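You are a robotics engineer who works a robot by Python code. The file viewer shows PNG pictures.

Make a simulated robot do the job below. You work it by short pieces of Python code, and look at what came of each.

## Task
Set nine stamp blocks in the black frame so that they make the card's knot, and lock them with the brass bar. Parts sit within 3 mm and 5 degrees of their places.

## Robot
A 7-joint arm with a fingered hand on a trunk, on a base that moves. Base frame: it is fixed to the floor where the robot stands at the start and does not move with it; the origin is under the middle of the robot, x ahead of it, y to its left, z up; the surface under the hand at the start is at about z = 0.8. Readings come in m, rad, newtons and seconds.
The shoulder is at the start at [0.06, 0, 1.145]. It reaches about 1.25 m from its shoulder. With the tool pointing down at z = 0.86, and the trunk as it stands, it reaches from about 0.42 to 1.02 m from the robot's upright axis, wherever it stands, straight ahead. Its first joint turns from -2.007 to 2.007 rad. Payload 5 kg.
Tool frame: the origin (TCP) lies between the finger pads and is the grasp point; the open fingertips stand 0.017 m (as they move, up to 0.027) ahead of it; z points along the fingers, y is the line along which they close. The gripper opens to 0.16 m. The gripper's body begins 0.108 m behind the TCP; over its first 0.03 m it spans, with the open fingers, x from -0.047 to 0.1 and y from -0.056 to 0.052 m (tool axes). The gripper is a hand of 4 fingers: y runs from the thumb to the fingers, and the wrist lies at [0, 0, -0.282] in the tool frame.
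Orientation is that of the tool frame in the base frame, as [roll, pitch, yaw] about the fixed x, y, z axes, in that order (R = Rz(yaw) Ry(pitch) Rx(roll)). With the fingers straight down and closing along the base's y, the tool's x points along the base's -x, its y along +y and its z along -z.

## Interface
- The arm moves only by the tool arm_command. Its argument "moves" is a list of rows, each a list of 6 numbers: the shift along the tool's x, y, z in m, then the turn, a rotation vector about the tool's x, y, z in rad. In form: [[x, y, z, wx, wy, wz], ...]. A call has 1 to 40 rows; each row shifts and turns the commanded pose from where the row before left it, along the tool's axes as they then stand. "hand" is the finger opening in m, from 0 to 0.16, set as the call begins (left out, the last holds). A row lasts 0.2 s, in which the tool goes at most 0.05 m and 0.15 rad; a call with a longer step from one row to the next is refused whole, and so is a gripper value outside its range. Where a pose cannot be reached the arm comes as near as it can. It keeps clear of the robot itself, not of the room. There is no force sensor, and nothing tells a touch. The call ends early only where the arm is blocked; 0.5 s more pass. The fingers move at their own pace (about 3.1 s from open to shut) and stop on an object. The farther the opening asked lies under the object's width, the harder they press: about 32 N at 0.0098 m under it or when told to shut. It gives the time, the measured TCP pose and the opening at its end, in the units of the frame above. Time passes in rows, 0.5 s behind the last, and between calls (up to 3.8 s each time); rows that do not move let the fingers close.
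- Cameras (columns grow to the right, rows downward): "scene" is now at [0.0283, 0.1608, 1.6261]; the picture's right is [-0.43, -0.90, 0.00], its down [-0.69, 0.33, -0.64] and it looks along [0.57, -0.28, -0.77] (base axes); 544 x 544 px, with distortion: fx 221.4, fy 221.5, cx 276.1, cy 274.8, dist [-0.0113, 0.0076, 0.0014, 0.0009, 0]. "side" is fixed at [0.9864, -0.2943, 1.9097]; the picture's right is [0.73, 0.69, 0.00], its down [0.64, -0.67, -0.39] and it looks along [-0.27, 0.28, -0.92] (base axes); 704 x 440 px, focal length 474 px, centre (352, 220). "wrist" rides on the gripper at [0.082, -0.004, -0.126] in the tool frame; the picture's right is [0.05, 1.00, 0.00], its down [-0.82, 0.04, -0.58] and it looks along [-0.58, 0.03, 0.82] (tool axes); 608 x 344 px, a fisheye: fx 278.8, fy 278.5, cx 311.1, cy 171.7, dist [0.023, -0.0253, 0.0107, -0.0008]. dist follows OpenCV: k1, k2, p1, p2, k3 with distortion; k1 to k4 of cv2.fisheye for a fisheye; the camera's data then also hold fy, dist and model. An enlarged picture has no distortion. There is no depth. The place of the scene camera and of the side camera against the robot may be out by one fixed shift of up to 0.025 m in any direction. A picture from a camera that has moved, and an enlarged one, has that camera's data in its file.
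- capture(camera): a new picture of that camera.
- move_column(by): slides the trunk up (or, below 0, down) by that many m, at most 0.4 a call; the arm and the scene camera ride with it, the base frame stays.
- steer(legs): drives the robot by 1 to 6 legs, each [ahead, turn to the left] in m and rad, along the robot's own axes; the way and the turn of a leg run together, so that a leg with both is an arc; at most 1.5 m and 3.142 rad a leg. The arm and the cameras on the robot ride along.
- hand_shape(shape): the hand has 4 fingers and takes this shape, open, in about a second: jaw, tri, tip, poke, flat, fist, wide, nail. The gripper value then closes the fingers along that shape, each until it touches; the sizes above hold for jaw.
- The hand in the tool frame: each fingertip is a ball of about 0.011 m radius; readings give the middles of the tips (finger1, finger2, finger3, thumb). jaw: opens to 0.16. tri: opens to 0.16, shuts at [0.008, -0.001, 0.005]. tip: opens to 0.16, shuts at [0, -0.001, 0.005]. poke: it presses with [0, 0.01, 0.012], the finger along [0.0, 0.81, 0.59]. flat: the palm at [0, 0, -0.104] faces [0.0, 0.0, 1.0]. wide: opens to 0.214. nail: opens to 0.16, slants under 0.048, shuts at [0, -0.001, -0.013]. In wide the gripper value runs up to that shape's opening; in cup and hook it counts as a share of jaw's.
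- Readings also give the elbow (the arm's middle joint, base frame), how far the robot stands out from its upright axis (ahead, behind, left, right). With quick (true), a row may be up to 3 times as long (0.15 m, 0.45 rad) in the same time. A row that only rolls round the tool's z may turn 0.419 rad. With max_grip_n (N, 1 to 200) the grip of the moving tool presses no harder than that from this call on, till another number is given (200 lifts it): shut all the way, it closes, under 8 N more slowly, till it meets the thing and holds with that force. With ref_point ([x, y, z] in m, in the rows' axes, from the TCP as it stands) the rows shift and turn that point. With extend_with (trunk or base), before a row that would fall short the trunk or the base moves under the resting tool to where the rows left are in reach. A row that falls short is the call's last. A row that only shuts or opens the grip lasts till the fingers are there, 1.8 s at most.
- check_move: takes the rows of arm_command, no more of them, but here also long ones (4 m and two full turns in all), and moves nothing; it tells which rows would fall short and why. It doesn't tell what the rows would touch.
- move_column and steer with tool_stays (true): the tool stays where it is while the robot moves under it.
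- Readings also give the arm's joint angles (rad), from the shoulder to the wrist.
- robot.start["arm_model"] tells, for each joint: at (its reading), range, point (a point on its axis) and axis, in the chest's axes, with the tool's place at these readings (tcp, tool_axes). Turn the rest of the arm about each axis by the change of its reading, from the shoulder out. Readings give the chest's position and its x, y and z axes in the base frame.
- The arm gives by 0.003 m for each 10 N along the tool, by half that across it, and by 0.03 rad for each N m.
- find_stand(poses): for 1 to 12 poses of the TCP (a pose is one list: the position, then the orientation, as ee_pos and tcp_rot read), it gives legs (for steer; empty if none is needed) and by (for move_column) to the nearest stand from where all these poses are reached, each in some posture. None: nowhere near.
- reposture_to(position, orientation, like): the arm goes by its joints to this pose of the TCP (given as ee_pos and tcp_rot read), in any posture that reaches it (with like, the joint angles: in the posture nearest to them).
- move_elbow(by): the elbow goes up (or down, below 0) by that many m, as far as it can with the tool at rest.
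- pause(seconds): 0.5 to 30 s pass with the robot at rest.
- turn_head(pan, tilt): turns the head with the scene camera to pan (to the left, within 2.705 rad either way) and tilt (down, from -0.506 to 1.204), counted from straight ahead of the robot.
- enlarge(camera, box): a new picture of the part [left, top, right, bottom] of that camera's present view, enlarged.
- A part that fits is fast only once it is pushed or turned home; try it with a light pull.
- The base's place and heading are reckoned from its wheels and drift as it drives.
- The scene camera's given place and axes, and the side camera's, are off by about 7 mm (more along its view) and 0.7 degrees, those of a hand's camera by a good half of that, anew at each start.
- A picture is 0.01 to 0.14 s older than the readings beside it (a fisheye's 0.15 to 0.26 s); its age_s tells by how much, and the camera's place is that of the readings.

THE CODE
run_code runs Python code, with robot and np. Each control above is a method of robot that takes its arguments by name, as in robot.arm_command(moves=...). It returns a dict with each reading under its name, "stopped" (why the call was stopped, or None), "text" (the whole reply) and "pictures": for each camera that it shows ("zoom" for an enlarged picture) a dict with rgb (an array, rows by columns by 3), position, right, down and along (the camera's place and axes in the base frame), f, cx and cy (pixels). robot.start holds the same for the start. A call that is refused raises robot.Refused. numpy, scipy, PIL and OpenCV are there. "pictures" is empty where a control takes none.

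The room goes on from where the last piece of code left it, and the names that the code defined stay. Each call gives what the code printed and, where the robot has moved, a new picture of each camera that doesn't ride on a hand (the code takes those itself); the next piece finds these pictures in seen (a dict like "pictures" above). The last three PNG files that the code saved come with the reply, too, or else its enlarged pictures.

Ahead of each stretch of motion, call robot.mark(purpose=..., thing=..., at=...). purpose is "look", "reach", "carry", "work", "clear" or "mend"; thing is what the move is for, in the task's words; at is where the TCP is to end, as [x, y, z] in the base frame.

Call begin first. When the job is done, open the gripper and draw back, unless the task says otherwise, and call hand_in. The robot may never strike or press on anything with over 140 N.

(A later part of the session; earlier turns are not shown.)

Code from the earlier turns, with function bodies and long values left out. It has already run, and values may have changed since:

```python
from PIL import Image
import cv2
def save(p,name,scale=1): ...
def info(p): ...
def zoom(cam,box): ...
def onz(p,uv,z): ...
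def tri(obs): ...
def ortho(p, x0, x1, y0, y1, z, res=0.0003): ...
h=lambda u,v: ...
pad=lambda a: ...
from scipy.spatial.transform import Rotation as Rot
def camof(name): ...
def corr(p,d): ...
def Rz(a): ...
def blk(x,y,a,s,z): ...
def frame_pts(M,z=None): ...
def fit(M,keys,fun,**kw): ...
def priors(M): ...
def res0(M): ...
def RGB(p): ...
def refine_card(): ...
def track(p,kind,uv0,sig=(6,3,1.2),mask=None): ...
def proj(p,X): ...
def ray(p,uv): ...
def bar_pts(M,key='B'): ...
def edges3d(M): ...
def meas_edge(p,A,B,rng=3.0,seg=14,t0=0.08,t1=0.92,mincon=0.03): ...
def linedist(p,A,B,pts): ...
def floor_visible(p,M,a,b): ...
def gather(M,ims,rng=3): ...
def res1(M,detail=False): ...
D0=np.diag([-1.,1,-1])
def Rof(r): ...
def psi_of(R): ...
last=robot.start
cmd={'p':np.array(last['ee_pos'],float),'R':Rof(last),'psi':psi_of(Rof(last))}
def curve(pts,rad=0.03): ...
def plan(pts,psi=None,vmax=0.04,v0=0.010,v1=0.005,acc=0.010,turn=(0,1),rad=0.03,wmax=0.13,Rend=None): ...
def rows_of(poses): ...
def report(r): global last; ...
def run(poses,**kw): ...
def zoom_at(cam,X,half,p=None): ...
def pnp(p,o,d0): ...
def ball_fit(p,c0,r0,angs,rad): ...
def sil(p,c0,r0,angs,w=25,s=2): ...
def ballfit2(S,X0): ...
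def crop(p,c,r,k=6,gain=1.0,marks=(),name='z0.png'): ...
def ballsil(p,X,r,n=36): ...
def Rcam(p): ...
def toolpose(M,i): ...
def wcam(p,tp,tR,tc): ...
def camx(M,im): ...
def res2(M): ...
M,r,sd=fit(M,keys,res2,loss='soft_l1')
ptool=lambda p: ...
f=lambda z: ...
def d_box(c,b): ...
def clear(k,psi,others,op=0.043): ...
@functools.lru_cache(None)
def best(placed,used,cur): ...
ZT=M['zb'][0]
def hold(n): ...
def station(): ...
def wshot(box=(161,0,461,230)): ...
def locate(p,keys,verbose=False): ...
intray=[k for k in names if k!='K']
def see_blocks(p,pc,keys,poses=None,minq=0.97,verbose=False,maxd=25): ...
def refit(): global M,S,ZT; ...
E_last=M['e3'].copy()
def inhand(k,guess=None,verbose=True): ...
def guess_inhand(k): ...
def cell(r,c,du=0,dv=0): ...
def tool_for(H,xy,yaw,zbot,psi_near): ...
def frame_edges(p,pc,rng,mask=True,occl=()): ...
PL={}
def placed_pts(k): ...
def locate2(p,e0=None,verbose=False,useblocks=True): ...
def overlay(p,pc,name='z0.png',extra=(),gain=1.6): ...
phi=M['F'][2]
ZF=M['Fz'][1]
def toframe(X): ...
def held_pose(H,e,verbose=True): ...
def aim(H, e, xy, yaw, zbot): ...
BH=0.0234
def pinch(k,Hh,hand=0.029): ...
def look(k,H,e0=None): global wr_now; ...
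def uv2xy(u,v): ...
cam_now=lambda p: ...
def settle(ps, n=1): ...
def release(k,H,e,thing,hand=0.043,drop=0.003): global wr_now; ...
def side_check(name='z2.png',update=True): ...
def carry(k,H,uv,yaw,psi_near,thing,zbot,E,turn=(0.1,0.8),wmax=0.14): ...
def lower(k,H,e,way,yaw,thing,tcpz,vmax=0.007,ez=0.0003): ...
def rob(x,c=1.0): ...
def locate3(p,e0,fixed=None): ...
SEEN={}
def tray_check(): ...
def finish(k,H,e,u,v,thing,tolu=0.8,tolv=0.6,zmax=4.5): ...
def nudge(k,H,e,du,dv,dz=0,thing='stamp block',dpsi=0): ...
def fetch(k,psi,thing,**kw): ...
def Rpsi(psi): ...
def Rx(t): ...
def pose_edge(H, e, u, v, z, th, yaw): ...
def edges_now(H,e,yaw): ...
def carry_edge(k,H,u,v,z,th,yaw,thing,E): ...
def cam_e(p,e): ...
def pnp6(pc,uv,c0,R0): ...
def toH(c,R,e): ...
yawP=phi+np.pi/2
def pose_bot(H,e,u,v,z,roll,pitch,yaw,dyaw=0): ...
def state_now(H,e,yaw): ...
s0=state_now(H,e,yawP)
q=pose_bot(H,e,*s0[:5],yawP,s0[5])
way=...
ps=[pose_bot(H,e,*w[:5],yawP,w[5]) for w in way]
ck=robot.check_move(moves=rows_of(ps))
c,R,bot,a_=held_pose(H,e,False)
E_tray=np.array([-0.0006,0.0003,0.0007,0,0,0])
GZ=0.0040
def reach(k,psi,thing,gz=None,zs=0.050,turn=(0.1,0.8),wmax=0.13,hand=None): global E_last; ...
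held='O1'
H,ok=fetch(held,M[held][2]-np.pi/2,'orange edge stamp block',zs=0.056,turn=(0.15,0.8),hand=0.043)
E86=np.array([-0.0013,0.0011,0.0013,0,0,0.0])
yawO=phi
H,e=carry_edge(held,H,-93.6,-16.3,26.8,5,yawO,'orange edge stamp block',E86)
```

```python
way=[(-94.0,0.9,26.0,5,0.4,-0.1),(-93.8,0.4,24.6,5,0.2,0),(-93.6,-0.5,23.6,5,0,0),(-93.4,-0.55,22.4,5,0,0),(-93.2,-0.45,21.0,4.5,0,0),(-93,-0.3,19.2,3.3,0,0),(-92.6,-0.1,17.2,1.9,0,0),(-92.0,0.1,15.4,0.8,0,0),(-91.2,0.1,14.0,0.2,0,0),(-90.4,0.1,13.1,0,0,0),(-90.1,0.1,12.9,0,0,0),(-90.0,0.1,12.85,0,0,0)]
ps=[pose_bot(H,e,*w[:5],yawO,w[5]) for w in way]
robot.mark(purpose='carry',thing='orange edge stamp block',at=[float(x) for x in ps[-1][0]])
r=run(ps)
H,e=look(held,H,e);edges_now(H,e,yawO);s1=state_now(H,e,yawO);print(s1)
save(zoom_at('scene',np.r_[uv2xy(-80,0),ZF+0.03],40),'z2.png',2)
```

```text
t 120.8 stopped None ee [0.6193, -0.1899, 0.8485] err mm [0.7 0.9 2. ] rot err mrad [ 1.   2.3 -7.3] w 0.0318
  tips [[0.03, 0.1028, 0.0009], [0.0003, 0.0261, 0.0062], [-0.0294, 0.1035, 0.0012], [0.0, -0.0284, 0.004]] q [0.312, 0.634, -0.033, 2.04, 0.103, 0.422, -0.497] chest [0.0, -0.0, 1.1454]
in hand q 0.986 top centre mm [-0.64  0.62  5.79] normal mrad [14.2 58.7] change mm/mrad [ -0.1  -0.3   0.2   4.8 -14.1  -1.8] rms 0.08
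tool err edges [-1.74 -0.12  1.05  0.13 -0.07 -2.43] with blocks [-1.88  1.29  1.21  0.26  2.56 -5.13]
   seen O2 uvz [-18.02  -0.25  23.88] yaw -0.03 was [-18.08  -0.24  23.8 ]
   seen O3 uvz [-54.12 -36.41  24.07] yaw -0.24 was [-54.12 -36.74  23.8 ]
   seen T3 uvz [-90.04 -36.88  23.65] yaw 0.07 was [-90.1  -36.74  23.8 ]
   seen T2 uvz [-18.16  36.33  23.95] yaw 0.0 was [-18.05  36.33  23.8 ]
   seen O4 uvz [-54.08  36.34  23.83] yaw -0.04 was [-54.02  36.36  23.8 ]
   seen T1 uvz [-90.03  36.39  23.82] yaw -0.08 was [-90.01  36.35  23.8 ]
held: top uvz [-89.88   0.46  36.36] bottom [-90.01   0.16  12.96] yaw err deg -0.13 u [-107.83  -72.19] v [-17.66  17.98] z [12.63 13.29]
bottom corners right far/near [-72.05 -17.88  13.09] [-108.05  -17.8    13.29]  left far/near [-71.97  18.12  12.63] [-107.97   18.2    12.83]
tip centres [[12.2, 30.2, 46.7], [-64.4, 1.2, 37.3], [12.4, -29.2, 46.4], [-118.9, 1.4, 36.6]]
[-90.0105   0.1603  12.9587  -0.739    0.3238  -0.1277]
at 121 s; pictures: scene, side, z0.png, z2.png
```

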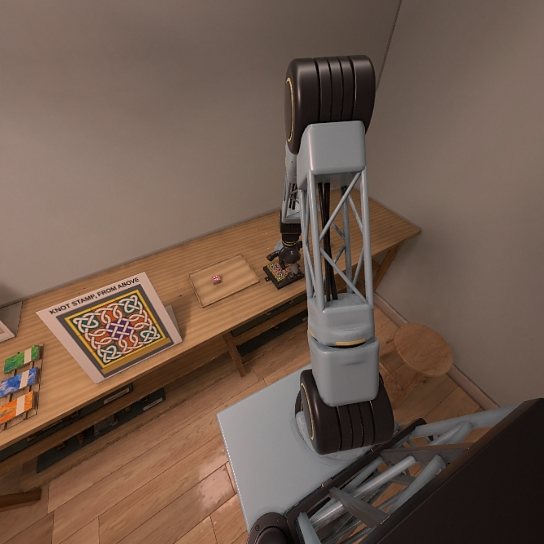

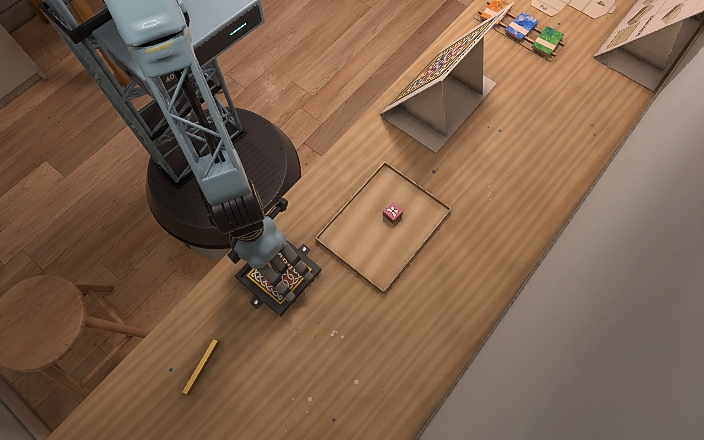

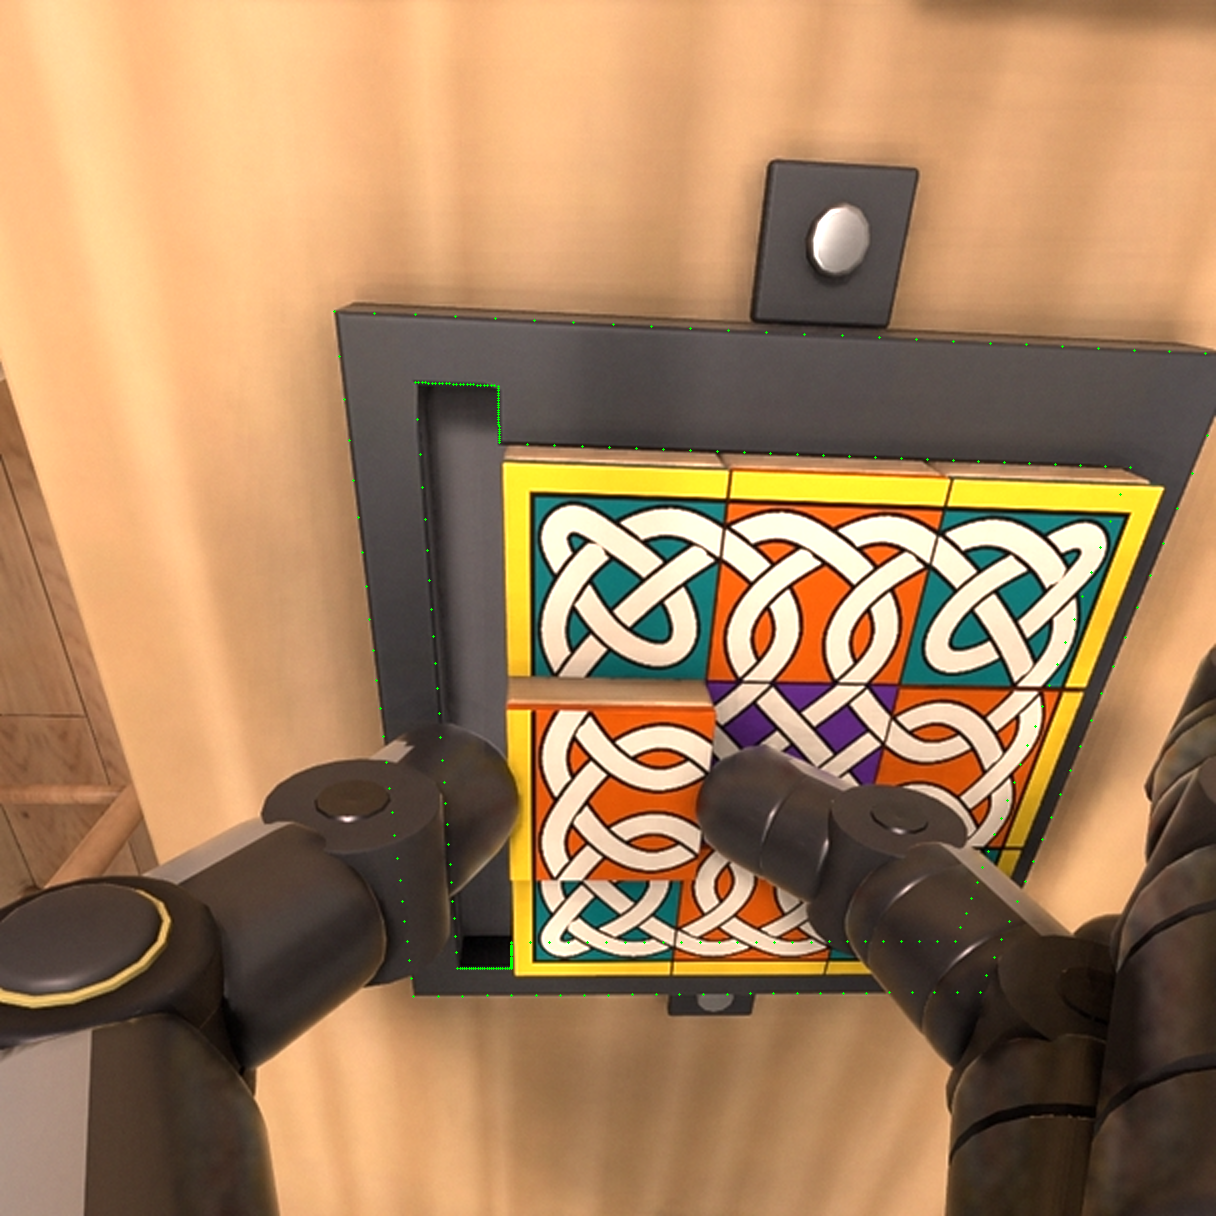

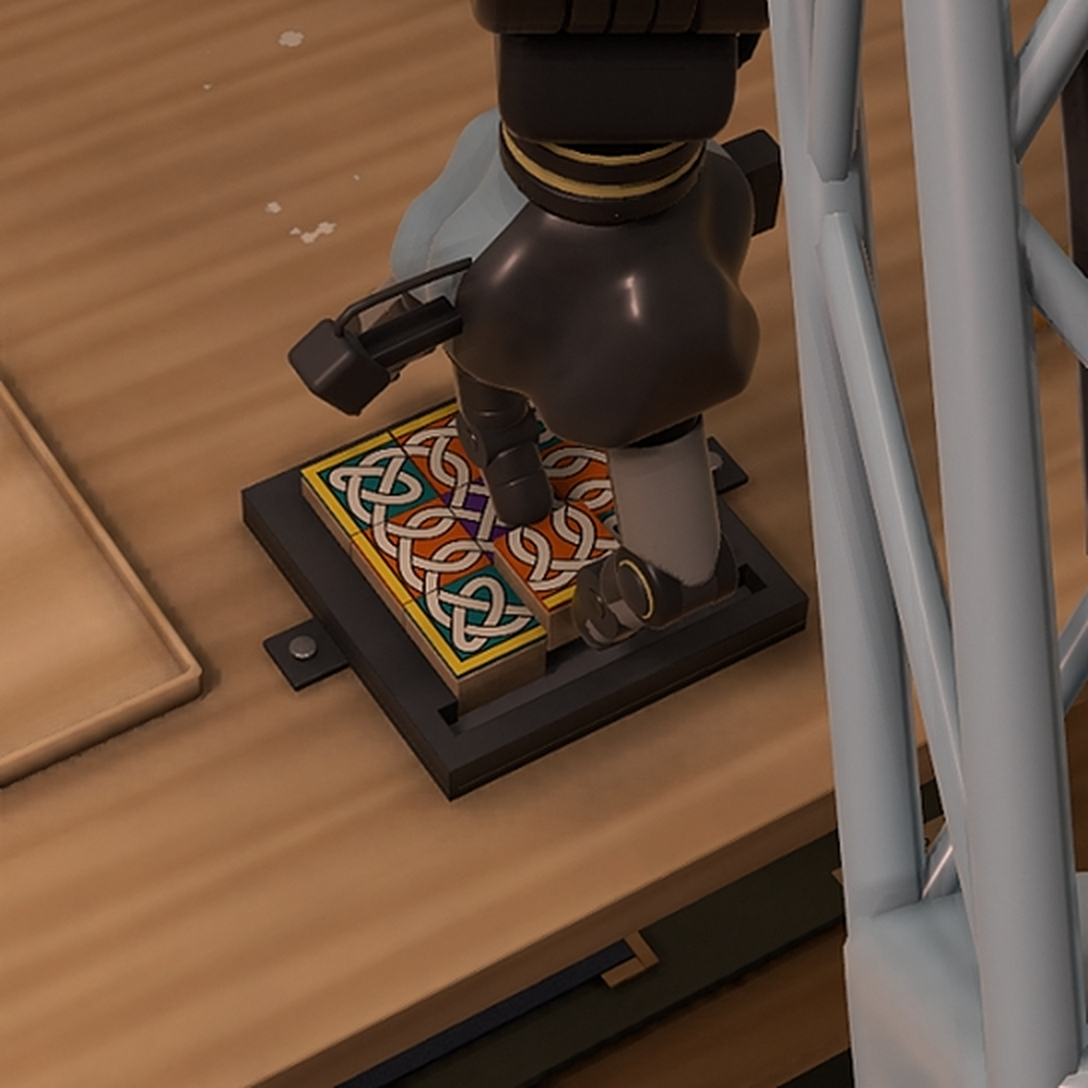

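```python
robot.mark(purpose='clear',thing='orange edge stamp block',at=[float(x) for x in cmd['p']+[0,0,0.03]])
r=run(hold(1),hand=0.043)
PL['O1']=np.r_[uv2xy(-90.1,0),phi,ZF+0.0238]
wr_now=wshot();e,eo,pc=locate3(wr_now,e,fixed=['O2','O3','T3','T2','O4','T1']);overlay(wr_now,pc)
sd_bar2=zoom('side',[142,330,259,403]);save(sd_bar2,'z1.png',2)
print(M['B'],M['Bd'])
```

```text
t 122.3 stopped None ee [0.6194, -0.1899, 0.8485] err mm [0.8 0.9 2. ] rot err mrad [ 1.   2.3 -7.3] w 0.0417
  tips [[0.0304, 0.1237, -0.0143], [0.0, 0.0315, 0.0065], [-0.0302, 0.1225, -0.013], [0.0, -0.0333, 0.0039]] q [0.312, 0.634, -0.033, 2.04, 0.103, 0.422, -0.497] chest [0.0, -0.0001, 1.1454]
tool err edges [-1.59  0.03  0.87  0.05 -0.12 -2.7 ] with blocks [-1.69  1.47  1.13  0.63  2.47 -5.19]
   seen O2 uvz [-18.01  -0.26  23.74] yaw 0.04 was [-18.08  -0.24  23.8 ]
   seen O3 uvz [-54.07 -36.83  23.76] yaw -0.02 was [-54.12 -36.74  23.8 ]
   seen T3 uvz [-90.04 -36.68  23.8 ] yaw -0.04 was [-90.1  -36.74  23.8 ]
   seen T2 uvz [-18.11  36.32  23.88] yaw -0.01 was [-18.05  36.33  23.8 ]
   seen O4 uvz [-54.08  36.37  23.88] yaw -0.05 was [-54.02  36.36  23.8 ]
   seen T1 uvz [-90.02  36.37  23.82] yaw -0.03 was [-90.01  36.35  23.8 ]
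   seen O1 uvz [-94.69   0.18  23.79] yaw 0.43 was [-90.1   0.   23.8]
[ 0.6818 -0.4506  0.3137] [0.1235 0.0109 0.8204]
at 122 s; pictures: scene, side, z0.png, z1.png
```

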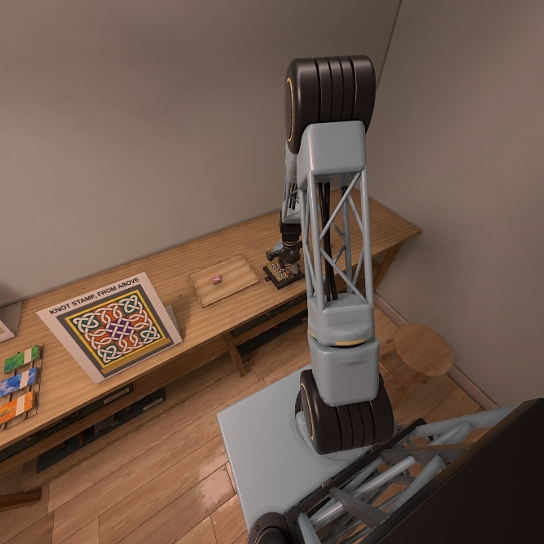

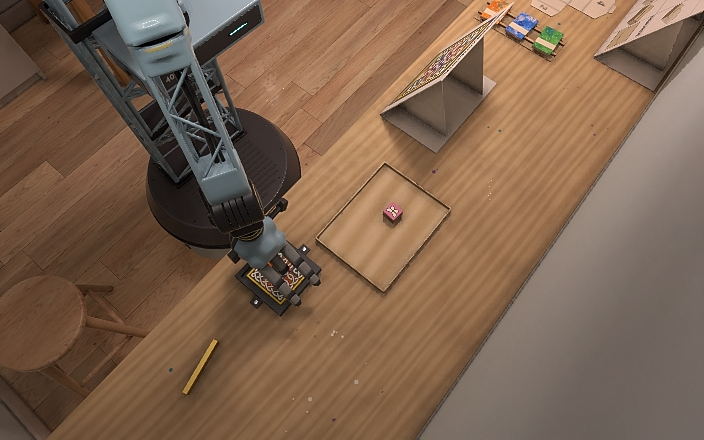

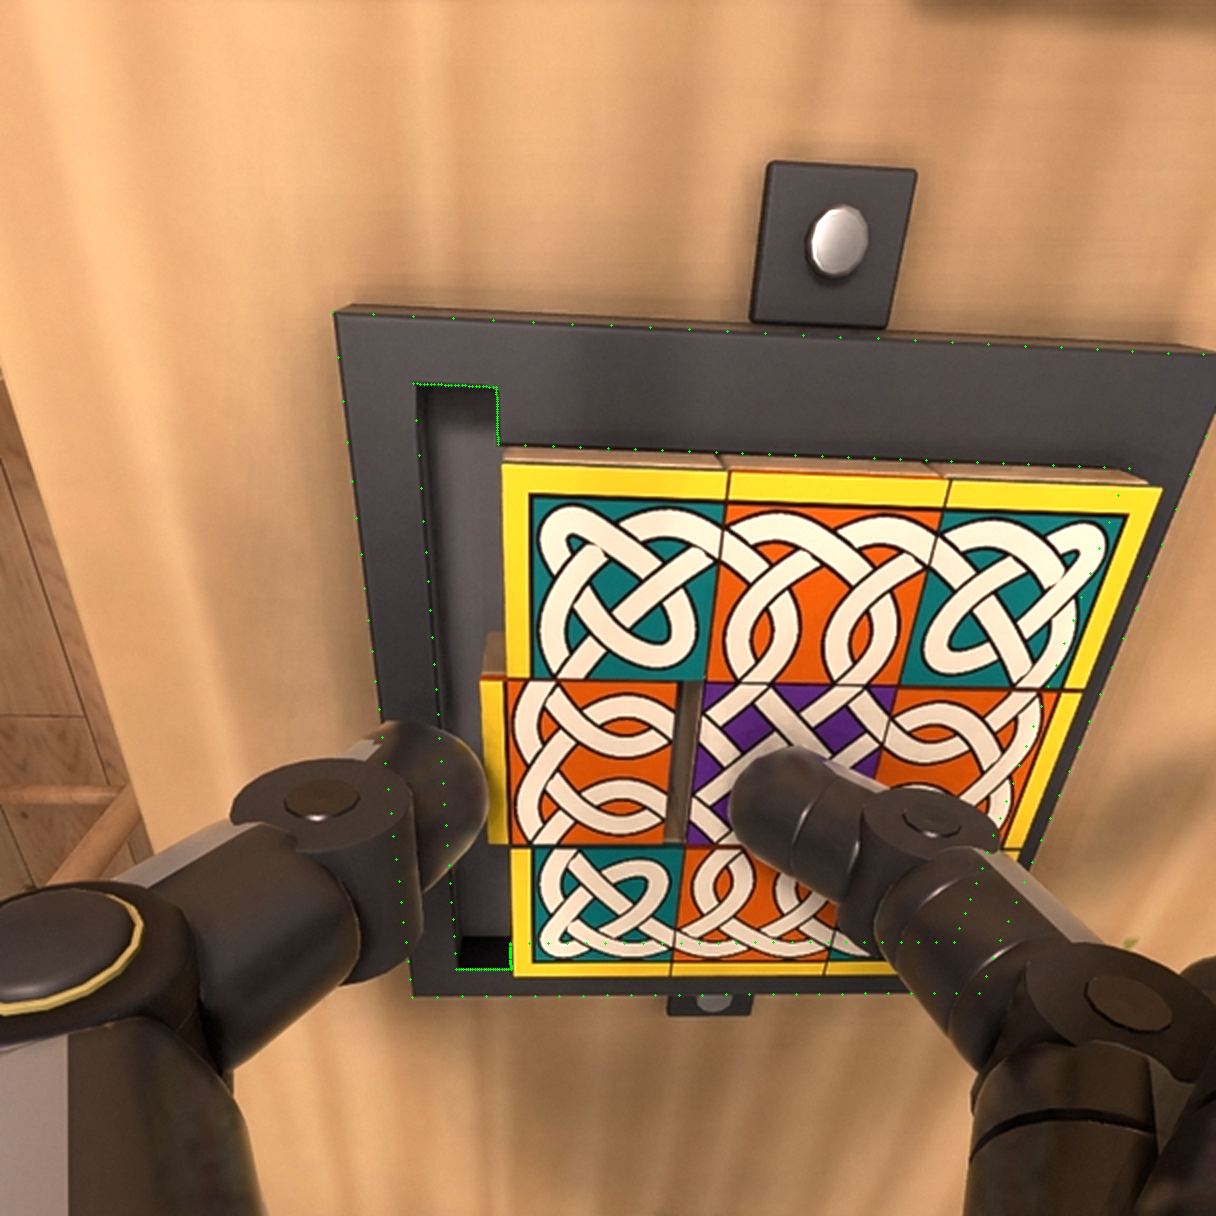

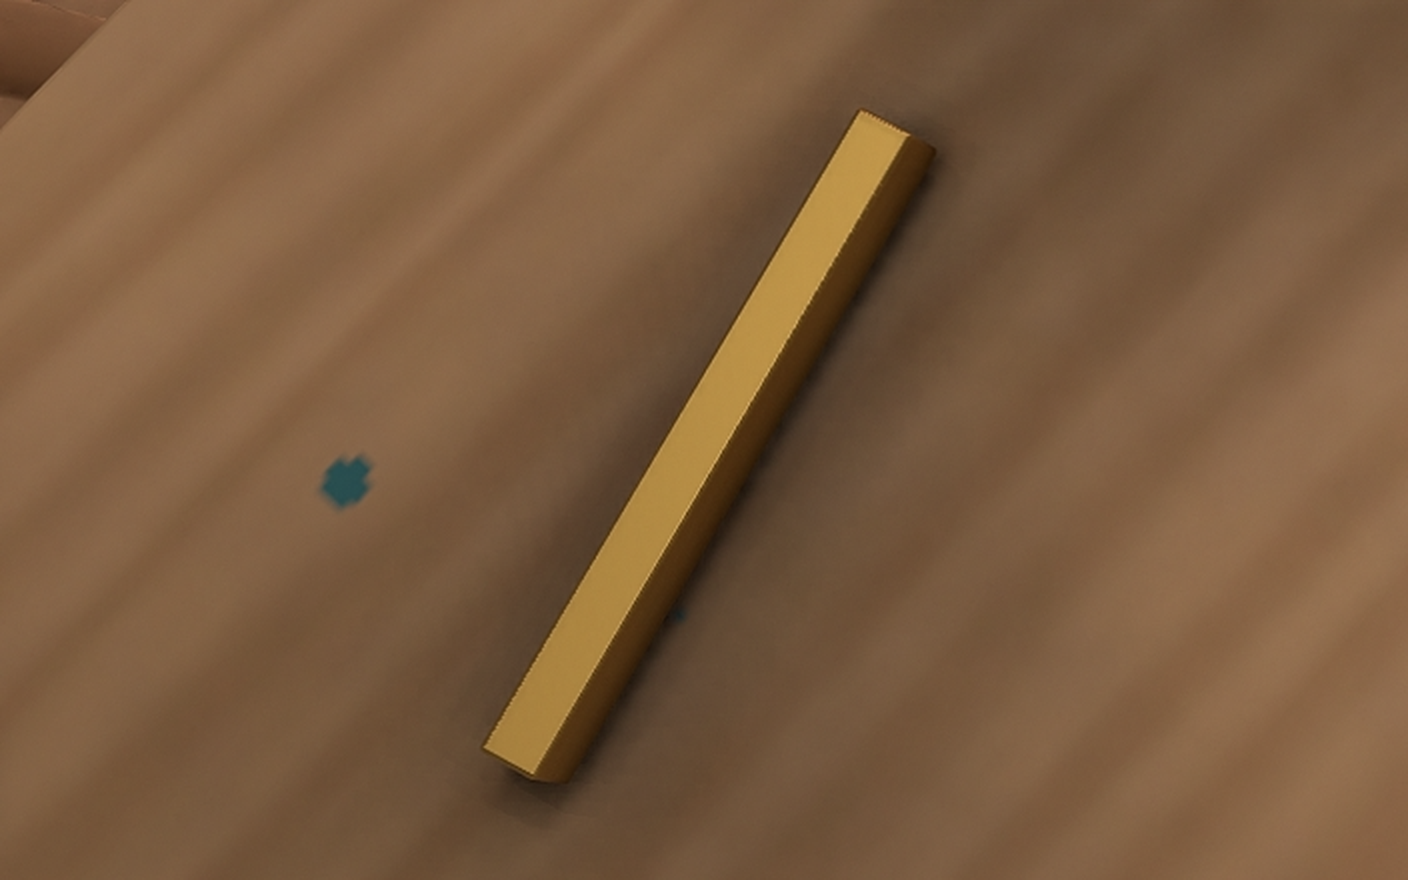

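```python
print(last['text'])
ps=robot.capture(camera='side')['pictures']['side'];save(ps,'a0.png',1.5)
p=zoom_at('side',np.array([[0.66,-0.32,0.81]]),110);save(p,'a1.png',1.5)
pw=robot.capture(camera='wrist')['pictures']['wrist'];save(pw,'a2.png',2)
```

```text
clock: 122.3
ee_pos: [0.6194, -0.1899, 0.8485]
tcp_rot: [3.088, -0.002, 1.636]
grip_width: 0.0417
shape: tip
fingertips: [[0.0304, 0.1237, -0.0143], [0.0, 0.0315, 0.0065], [-0.0302, 0.1225, -0.013], [0.0, -0.0333, 0.0039]]
joint angles: [0.312, 0.634, -0.033, 2.04, 0.103, 0.422, -0.497]
elbow: [0.3732, -0.1028, 1.5191]
joints allow a turn about the tool's z of: [4.363, -3.491]
trunk travel left (down, up): [-0.5, 0.49]
robot x, y, heading: [0.0026, -0.0042, 0.003]
stands out: [0.758, 0.31, 0.35, 0.35]
chest position: [0.0, -0.0001, 1.1454]
chest axes: [[1.0, 0.0, -0.0001], [0.0, 1.0, 0.0], [0.0001, 0.0, 1.0]]
head pan, tilt: [-0.449, 0.878]
at 122 s; pictures: a0.png, a1.png, a2.png
```

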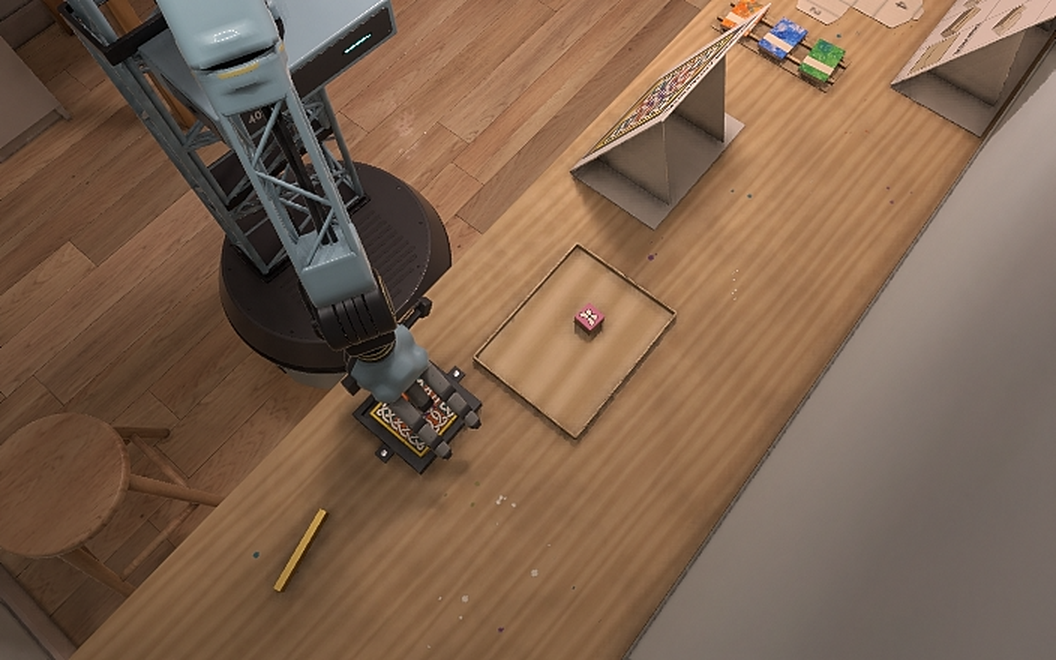

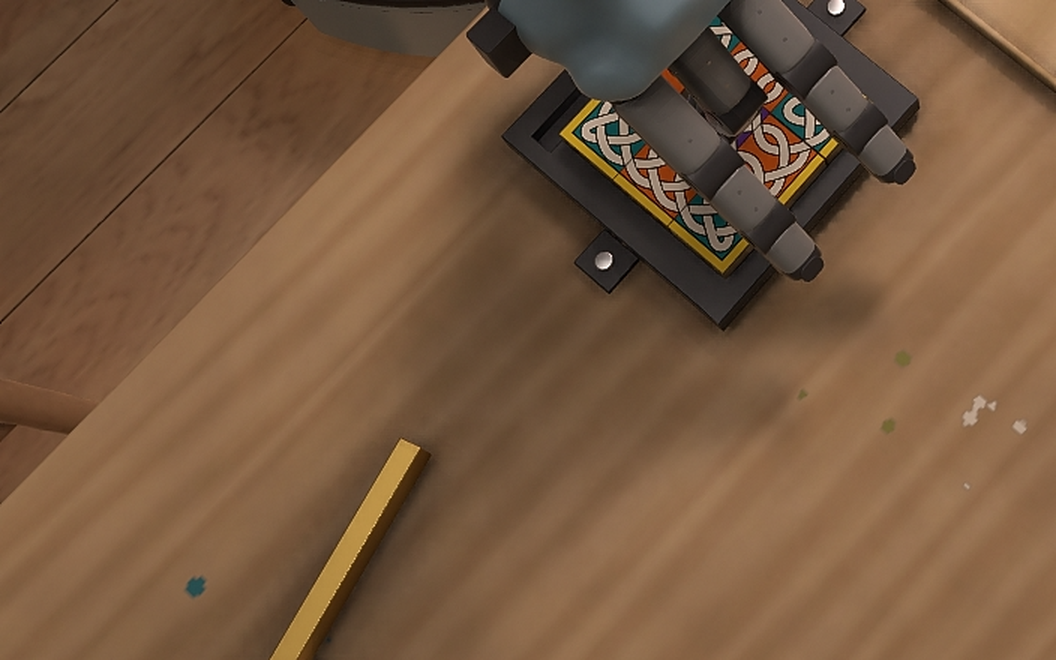

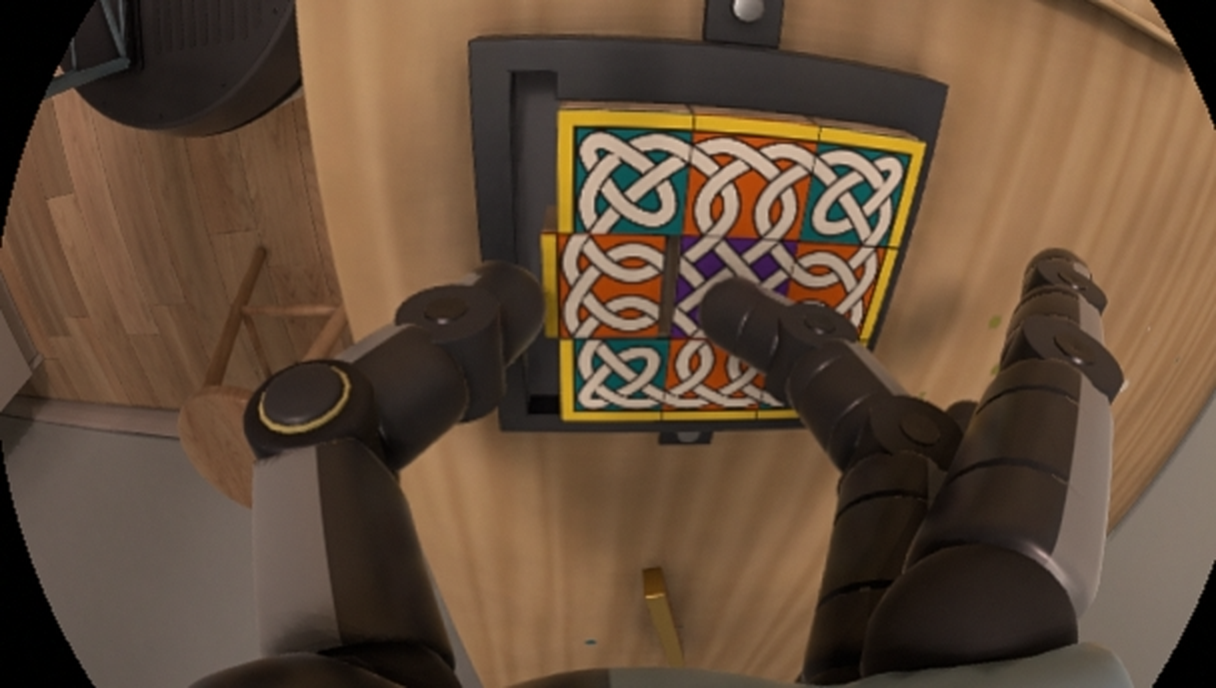

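```python
pw=robot.capture(camera='wrist')['pictures']['wrist']
print({k:np.round(toframe(v[[0,1,3]])[0]*1e3,2) for k,v in PL.items()})
print({k:np.round(toframe(v[[0,1,3]])[0]*1e3,2) for k,v in SEEN.items()})
tips=np.array(last['fingertips'])
Rt=Rot.from_rotvec(e[3:]).as_matrix()@cmd['R'];pt=cmd['p']+e[:3]
for n,t in zip(['f1','f2','f3','th'],tips):
    print(n,np.round(toframe(pt+Rt@t)[0]*1e3,2))
pz=zoom('wrist',[200,80,420,240])
pc=cam_e(pz,e)
im=np.clip(RGB(pz).astype(float)*2.0,0,255).astype(np.uint8)
im=cv2.resize(im,None,fx=2,fy=2,interpolation=cv2.INTER_CUBIC)
for t,r in ((tips[1],0.011),(tips[3],0.013)):
    c=pt+Rt@t;d=c-pc['position'];L=np.linalg.norm(d);d/=L
    a=np.cross(d,[0,0,1.]);a/=np.linalg.norm(a);b=np.cross(d,a)
    rr=r*np.sqrt(1-(r/L)**2);cc=c-d*r*r/L
    P=cc+rr*(np.cos(np.linspace(0,6.28,50))[:,None]*a+np.sin(np.linspace(0,6.28,50))[:,None]*b)
    for q in proj(pc,P): cv2.circle(im,(int(q[0]*2+.5),int(q[1]*2+.5)),1,(0,255,0),-1)
Image.fromarray(im).save('a0.png')
```

```text
{'O2': array([-18.08,  -0.24,  23.8 ]), 'T4': array([-18.14, -36.65,  23.8 ]), 'O3': array([-54.12, -36.74,  23.8 ]), 'T3': array([-90.1 , -36.74,  23.8 ]), 'T2': array([-18.05,  36.33,  23.8 ]), 'O4': array([-54.02,  36.36,  23.8 ]), 'T1': array([-90.01,  36.35,  23.8 ]), 'P': array([-54.99,   0.17,  23.8 ]), 'O1': array([-90.1,   0. ,  23.8])}
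{'O2': array([-18.01,  -0.26,  23.74]), 'O3': array([-54.07, -36.83,  23.76]), 'T3': array([-90.04, -36.68,  23.8 ]), 'T2': array([-18.11,  36.32,  23.88]), 'O4': array([-54.08,  36.37,  23.88]), 'T1': array([-90.02,  36.37,  23.82]), 'O1': array([-94.69,   0.18,  23.79])}
f1 [32.43 30.52 62.95]
f2 [-58.8    0.99  37.21]
f3 [ 30.75 -30.06  61.49]
th [-123.64    1.57   36.35]
at 122 s; pictures: a0.png
```

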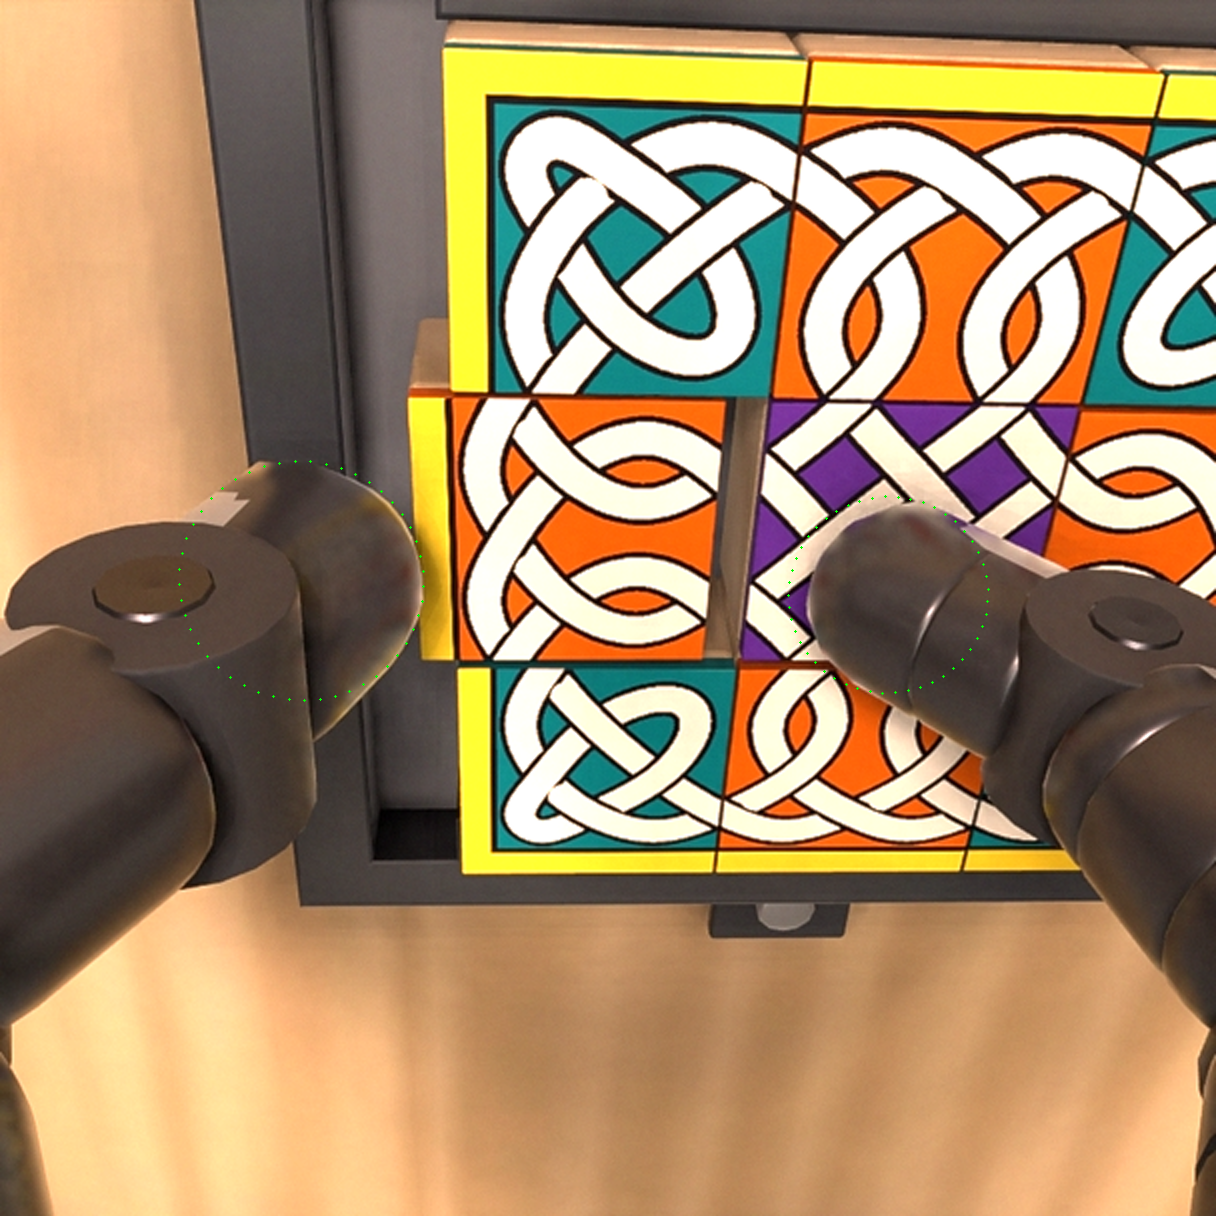

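```python
th=tips[3].copy()
def frame2w(u,v,z): return np.r_[uv2xy(u,v),ZF+z*1e-3]
def pose_thumb(u,v,z,lean):
    R=Rz(cmd['psi'])@D0@Rot.from_rotvec([-np.radians(lean),0,0]).as_matrix()
    Rtrue=Rot.from_rotvec(e[3:]).as_matrix()@R
    return (frame2w(u,v,z)-Rtrue@th-e[:3],R,cmd['psi'])
print(np.round(pose_thumb(-123.64,1.57,36.35,3.2)[0]-cmd['p'],4), np.degrees(Rot.from_matrix(cmd['R'].T@pose_thumb(-123.64,1.57,36.35,3.2)[1]).as_rotvec()))
way=[(-124.9,1.2,35.5,5.0),(-126.3,0.7,33.0,8.0),(-126.9,0.3,30.2,10.7),(-126.4,0.2,28.3,12),(-124.6,0.2,27.7,12),(-122.6,0.2,27.7,12),(-120.9,0.2,27.7,12),(-120.1,0.2,27.7,12),(-119.9,0.2,27.7,12)]
ps=[pose_thumb(*w) for w in way]
for q,R,_ in ps:
    print(np.round(toframe(q+e[:3]+R@tips[1])[0]*1e3,1),np.round(toframe(q+e[:3]+R@tips[3])[0]*1e3,1))
print(robot.check_move(moves=rows_of(ps))['text'])
```

```text
[0. 0. 0.] [-0.0042 -0.0474 -0.0013]
[-60.1   0.8  38.5] [-124.9    1.    35.4]
[-61.7   0.3  39.4] [-126.3    0.5   32.9]
[-62.7  -0.1  39.6] [-126.9    0.1   30.1]
[-62.5  -0.2  39.2] [-126.4    0.    28.2]
[-60.7  -0.2  38.6] [-124.6    0.    27.6]
[-58.7  -0.2  38.6] [-122.6    0.    27.6]
[-57.   -0.2  38.6] [-120.9    0.    27.6]
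[-56.2  -0.2  38.6] [-120.1    0.    27.6]
[-56.   -0.2  38.6] [-119.9    0.    27.6]
every row is in reach
fingertips at the last pose, as now bent (base frame): [[0.737, -0.154, 0.885], [0.654, -0.19, 0.846], [0.74, -0.214, 0.883], [0.589, -0.194, 0.834]]
at 122 s; pictures: scene, side
```

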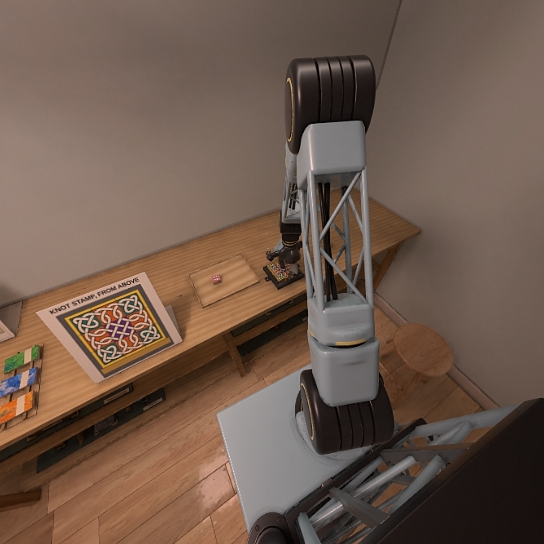

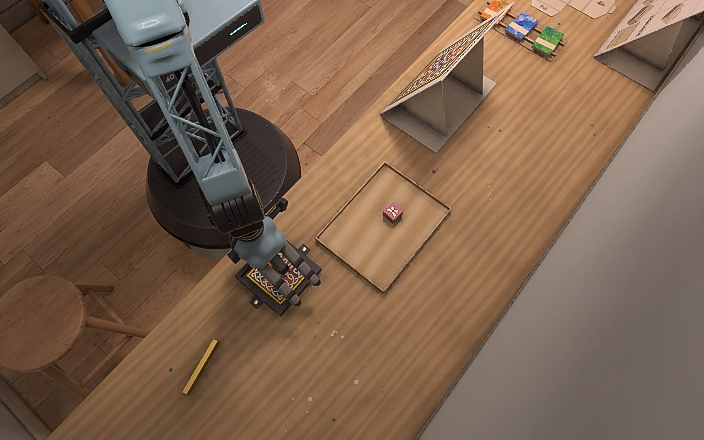

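```python
robot.mark(purpose='mend',thing='last orange stamp block (push it home against its neighbours)',at=[float(x) for x in ps[-1][0]])
r=run(ps)
p=wshot((171,40,451,260))
PL['P'][:2]=uv2xy(-54.1,0.1)
e2,eo,pc=locate3(p,e,fixed=['T1','T2','O4','O2','T3','O3'])
Rt=Rot.from_rotvec(e2[3:]).as_matrix()@cmd['R'];pt=cmd['p']+e2[:3]
for n,t in zip(['f1','f2','f3','th'],np.array(last['fingertips'])):
    print(n,np.round(toframe(pt+Rt@t)[0]*1e3,2))
overlay(p,pc,'a0.png')
```

```text
t 124.2 stopped None ee [0.6212, -0.1918, 0.8442] err mm [0.  0.1 1.4] rot err mrad [-1.4  5.8 -5.3] w 0.0418
  tips [[0.03, 0.1238, -0.0126], [0.0, 0.0315, 0.0065], [-0.0299, 0.1241, -0.0155], [0.0, -0.0333, 0.0039]] q [0.45, 0.614, 0.094, 2.133, 0.155, 0.215, -0.595] chest [0.0, -0.0001, 1.1454]
tool err edges [-2.73  0.73 -0.65 -0.09  0.07 -2.45] with blocks [-2.63  0.63  0.7  -1.05  4.26 -4.02]
   seen O2 uvz [-18.22  -0.14  24.02] yaw -0.09 was [-18.08  -0.24  23.8 ]
   seen O3 uvz [-54.06 -36.78  23.74] yaw -0.03 was [-54.12 -36.74  23.8 ]
   seen T3 uvz [-90.02 -36.76  23.71] yaw -0.01 was [-90.1  -36.74  23.8 ]
   seen T2 uvz [-18.12  36.32  23.9 ] yaw -0.03 was [-18.05  36.33  23.8 ]
   seen O4 uvz [-54.1   36.38  23.92] yaw -0.06 was [-54.02  36.36  23.8 ]
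   seen T1 uvz [-90.04  36.38  23.8 ] yaw -0.03 was [-90.01  36.35  23.8 ]
   seen O1 uvz [-91.11   0.13  23.66] yaw 0.75 was [-90.1   0.   23.8]
f1 [29.76 28.23 75.46]
f2 [-56.95  -1.11  37.98]
f3 [ 28.99 -31.66  78.4 ]
th [-120.92   -0.62   27.33]
at 124 s; pictures: scene, side, a0.png
```

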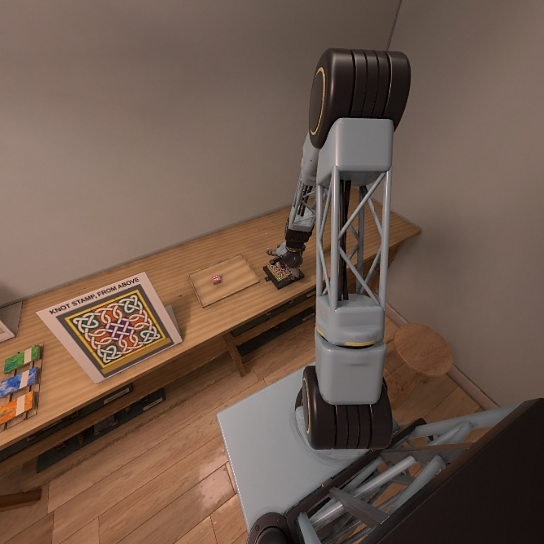

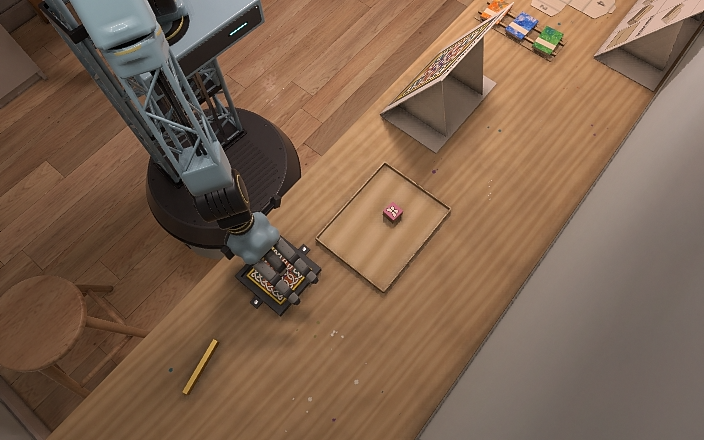

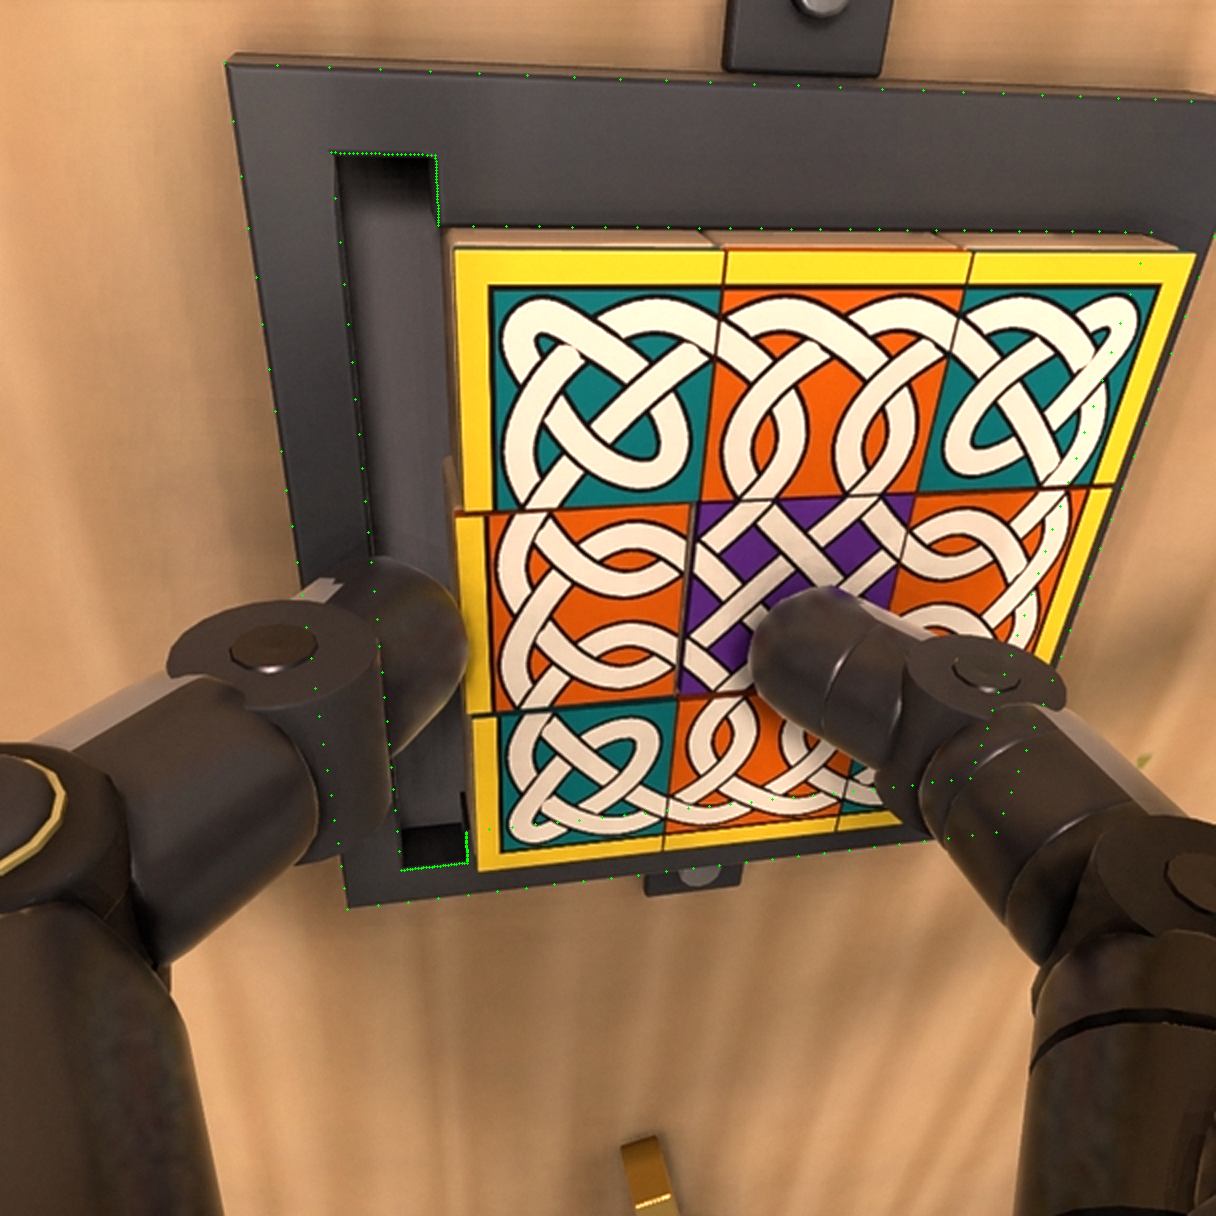

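```python
e=e2.copy()
U=Rz(phi)@[1.,0,0];V=Rz(phi)@[0,1.,0];Z=np.array([0,0,1.])
p0=cmd['p'].copy();R0=cmd['R'].copy();psi0=cmd['psi']
ps=[(p0+U*a*1e-3+Z*b*1e-3,R0,psi0) for a,b in [(0.9,0.1),(1.5,0.2),(1.6,0.2),(0.2,1.0),(-1.5,4.5),(-2.5,10)]]
robot.mark(purpose='mend',thing='last orange stamp block (push it home against its neighbours)',at=[float(x) for x in ps[2][0]])
r=run(ps)
p=wshot((171,40,451,260))
e2,eo,pc=locate3(p,e,fixed=['T1','T2','O4','O2','T3','O3'])
overlay(p,pc,'a0.png')
```

```text
t 125.9 stopped None ee [0.6186, -0.1927, 0.8549] err mm [-0.1 -0.6  2.1] rot err mrad [ 0.7  3.9 -5.3] w 0.0433
  tips [[0.03, 0.1238, -0.0126], [0.0, 0.0315, 0.0065], [-0.0299, 0.1241, -0.0155], [-0.0001, -0.035, 0.0039]] q [0.456, 0.592, 0.096, 2.14, 0.154, 0.229, -0.595] chest [0.0001, -0.0002, 1.1454]
tool err edges [-2.14  0.77  0.06  0.05 -0.14 -2.66] with blocks [-2.12  0.6   0.5  -1.28  3.37 -3.78]
   seen O2 uvz [-18.06  -0.22  23.85] yaw -0.01 was [-18.08  -0.24  23.8 ]
   seen O3 uvz [-54.11 -36.69  23.83] yaw -0.12 was [-54.12 -36.74  23.8 ]
   seen T3 uvz [-90.03 -36.71  23.75] yaw -0.04 was [-90.1  -36.74  23.8 ]
   seen T2 uvz [-18.12  36.31  23.91] yaw -0.05 was [-18.05  36.33  23.8 ]
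   seen O4 uvz [-54.08  36.37  23.9 ] yaw -0.06 was [-54.02  36.36  23.8 ]
   seen T1 uvz [-90.05  36.39  23.84] yaw -0.05 was [-90.01  36.35  23.8 ]
   seen P uvz [-54.09   0.26  23.88] yaw -0.02 was [-54.1   0.1  23.8]
   seen O1 uvz [-89.98   0.19  23.73] yaw -0.02 was [-90.1   0.   23.8]
at 126 s; pictures: scene, side, a0.png
```

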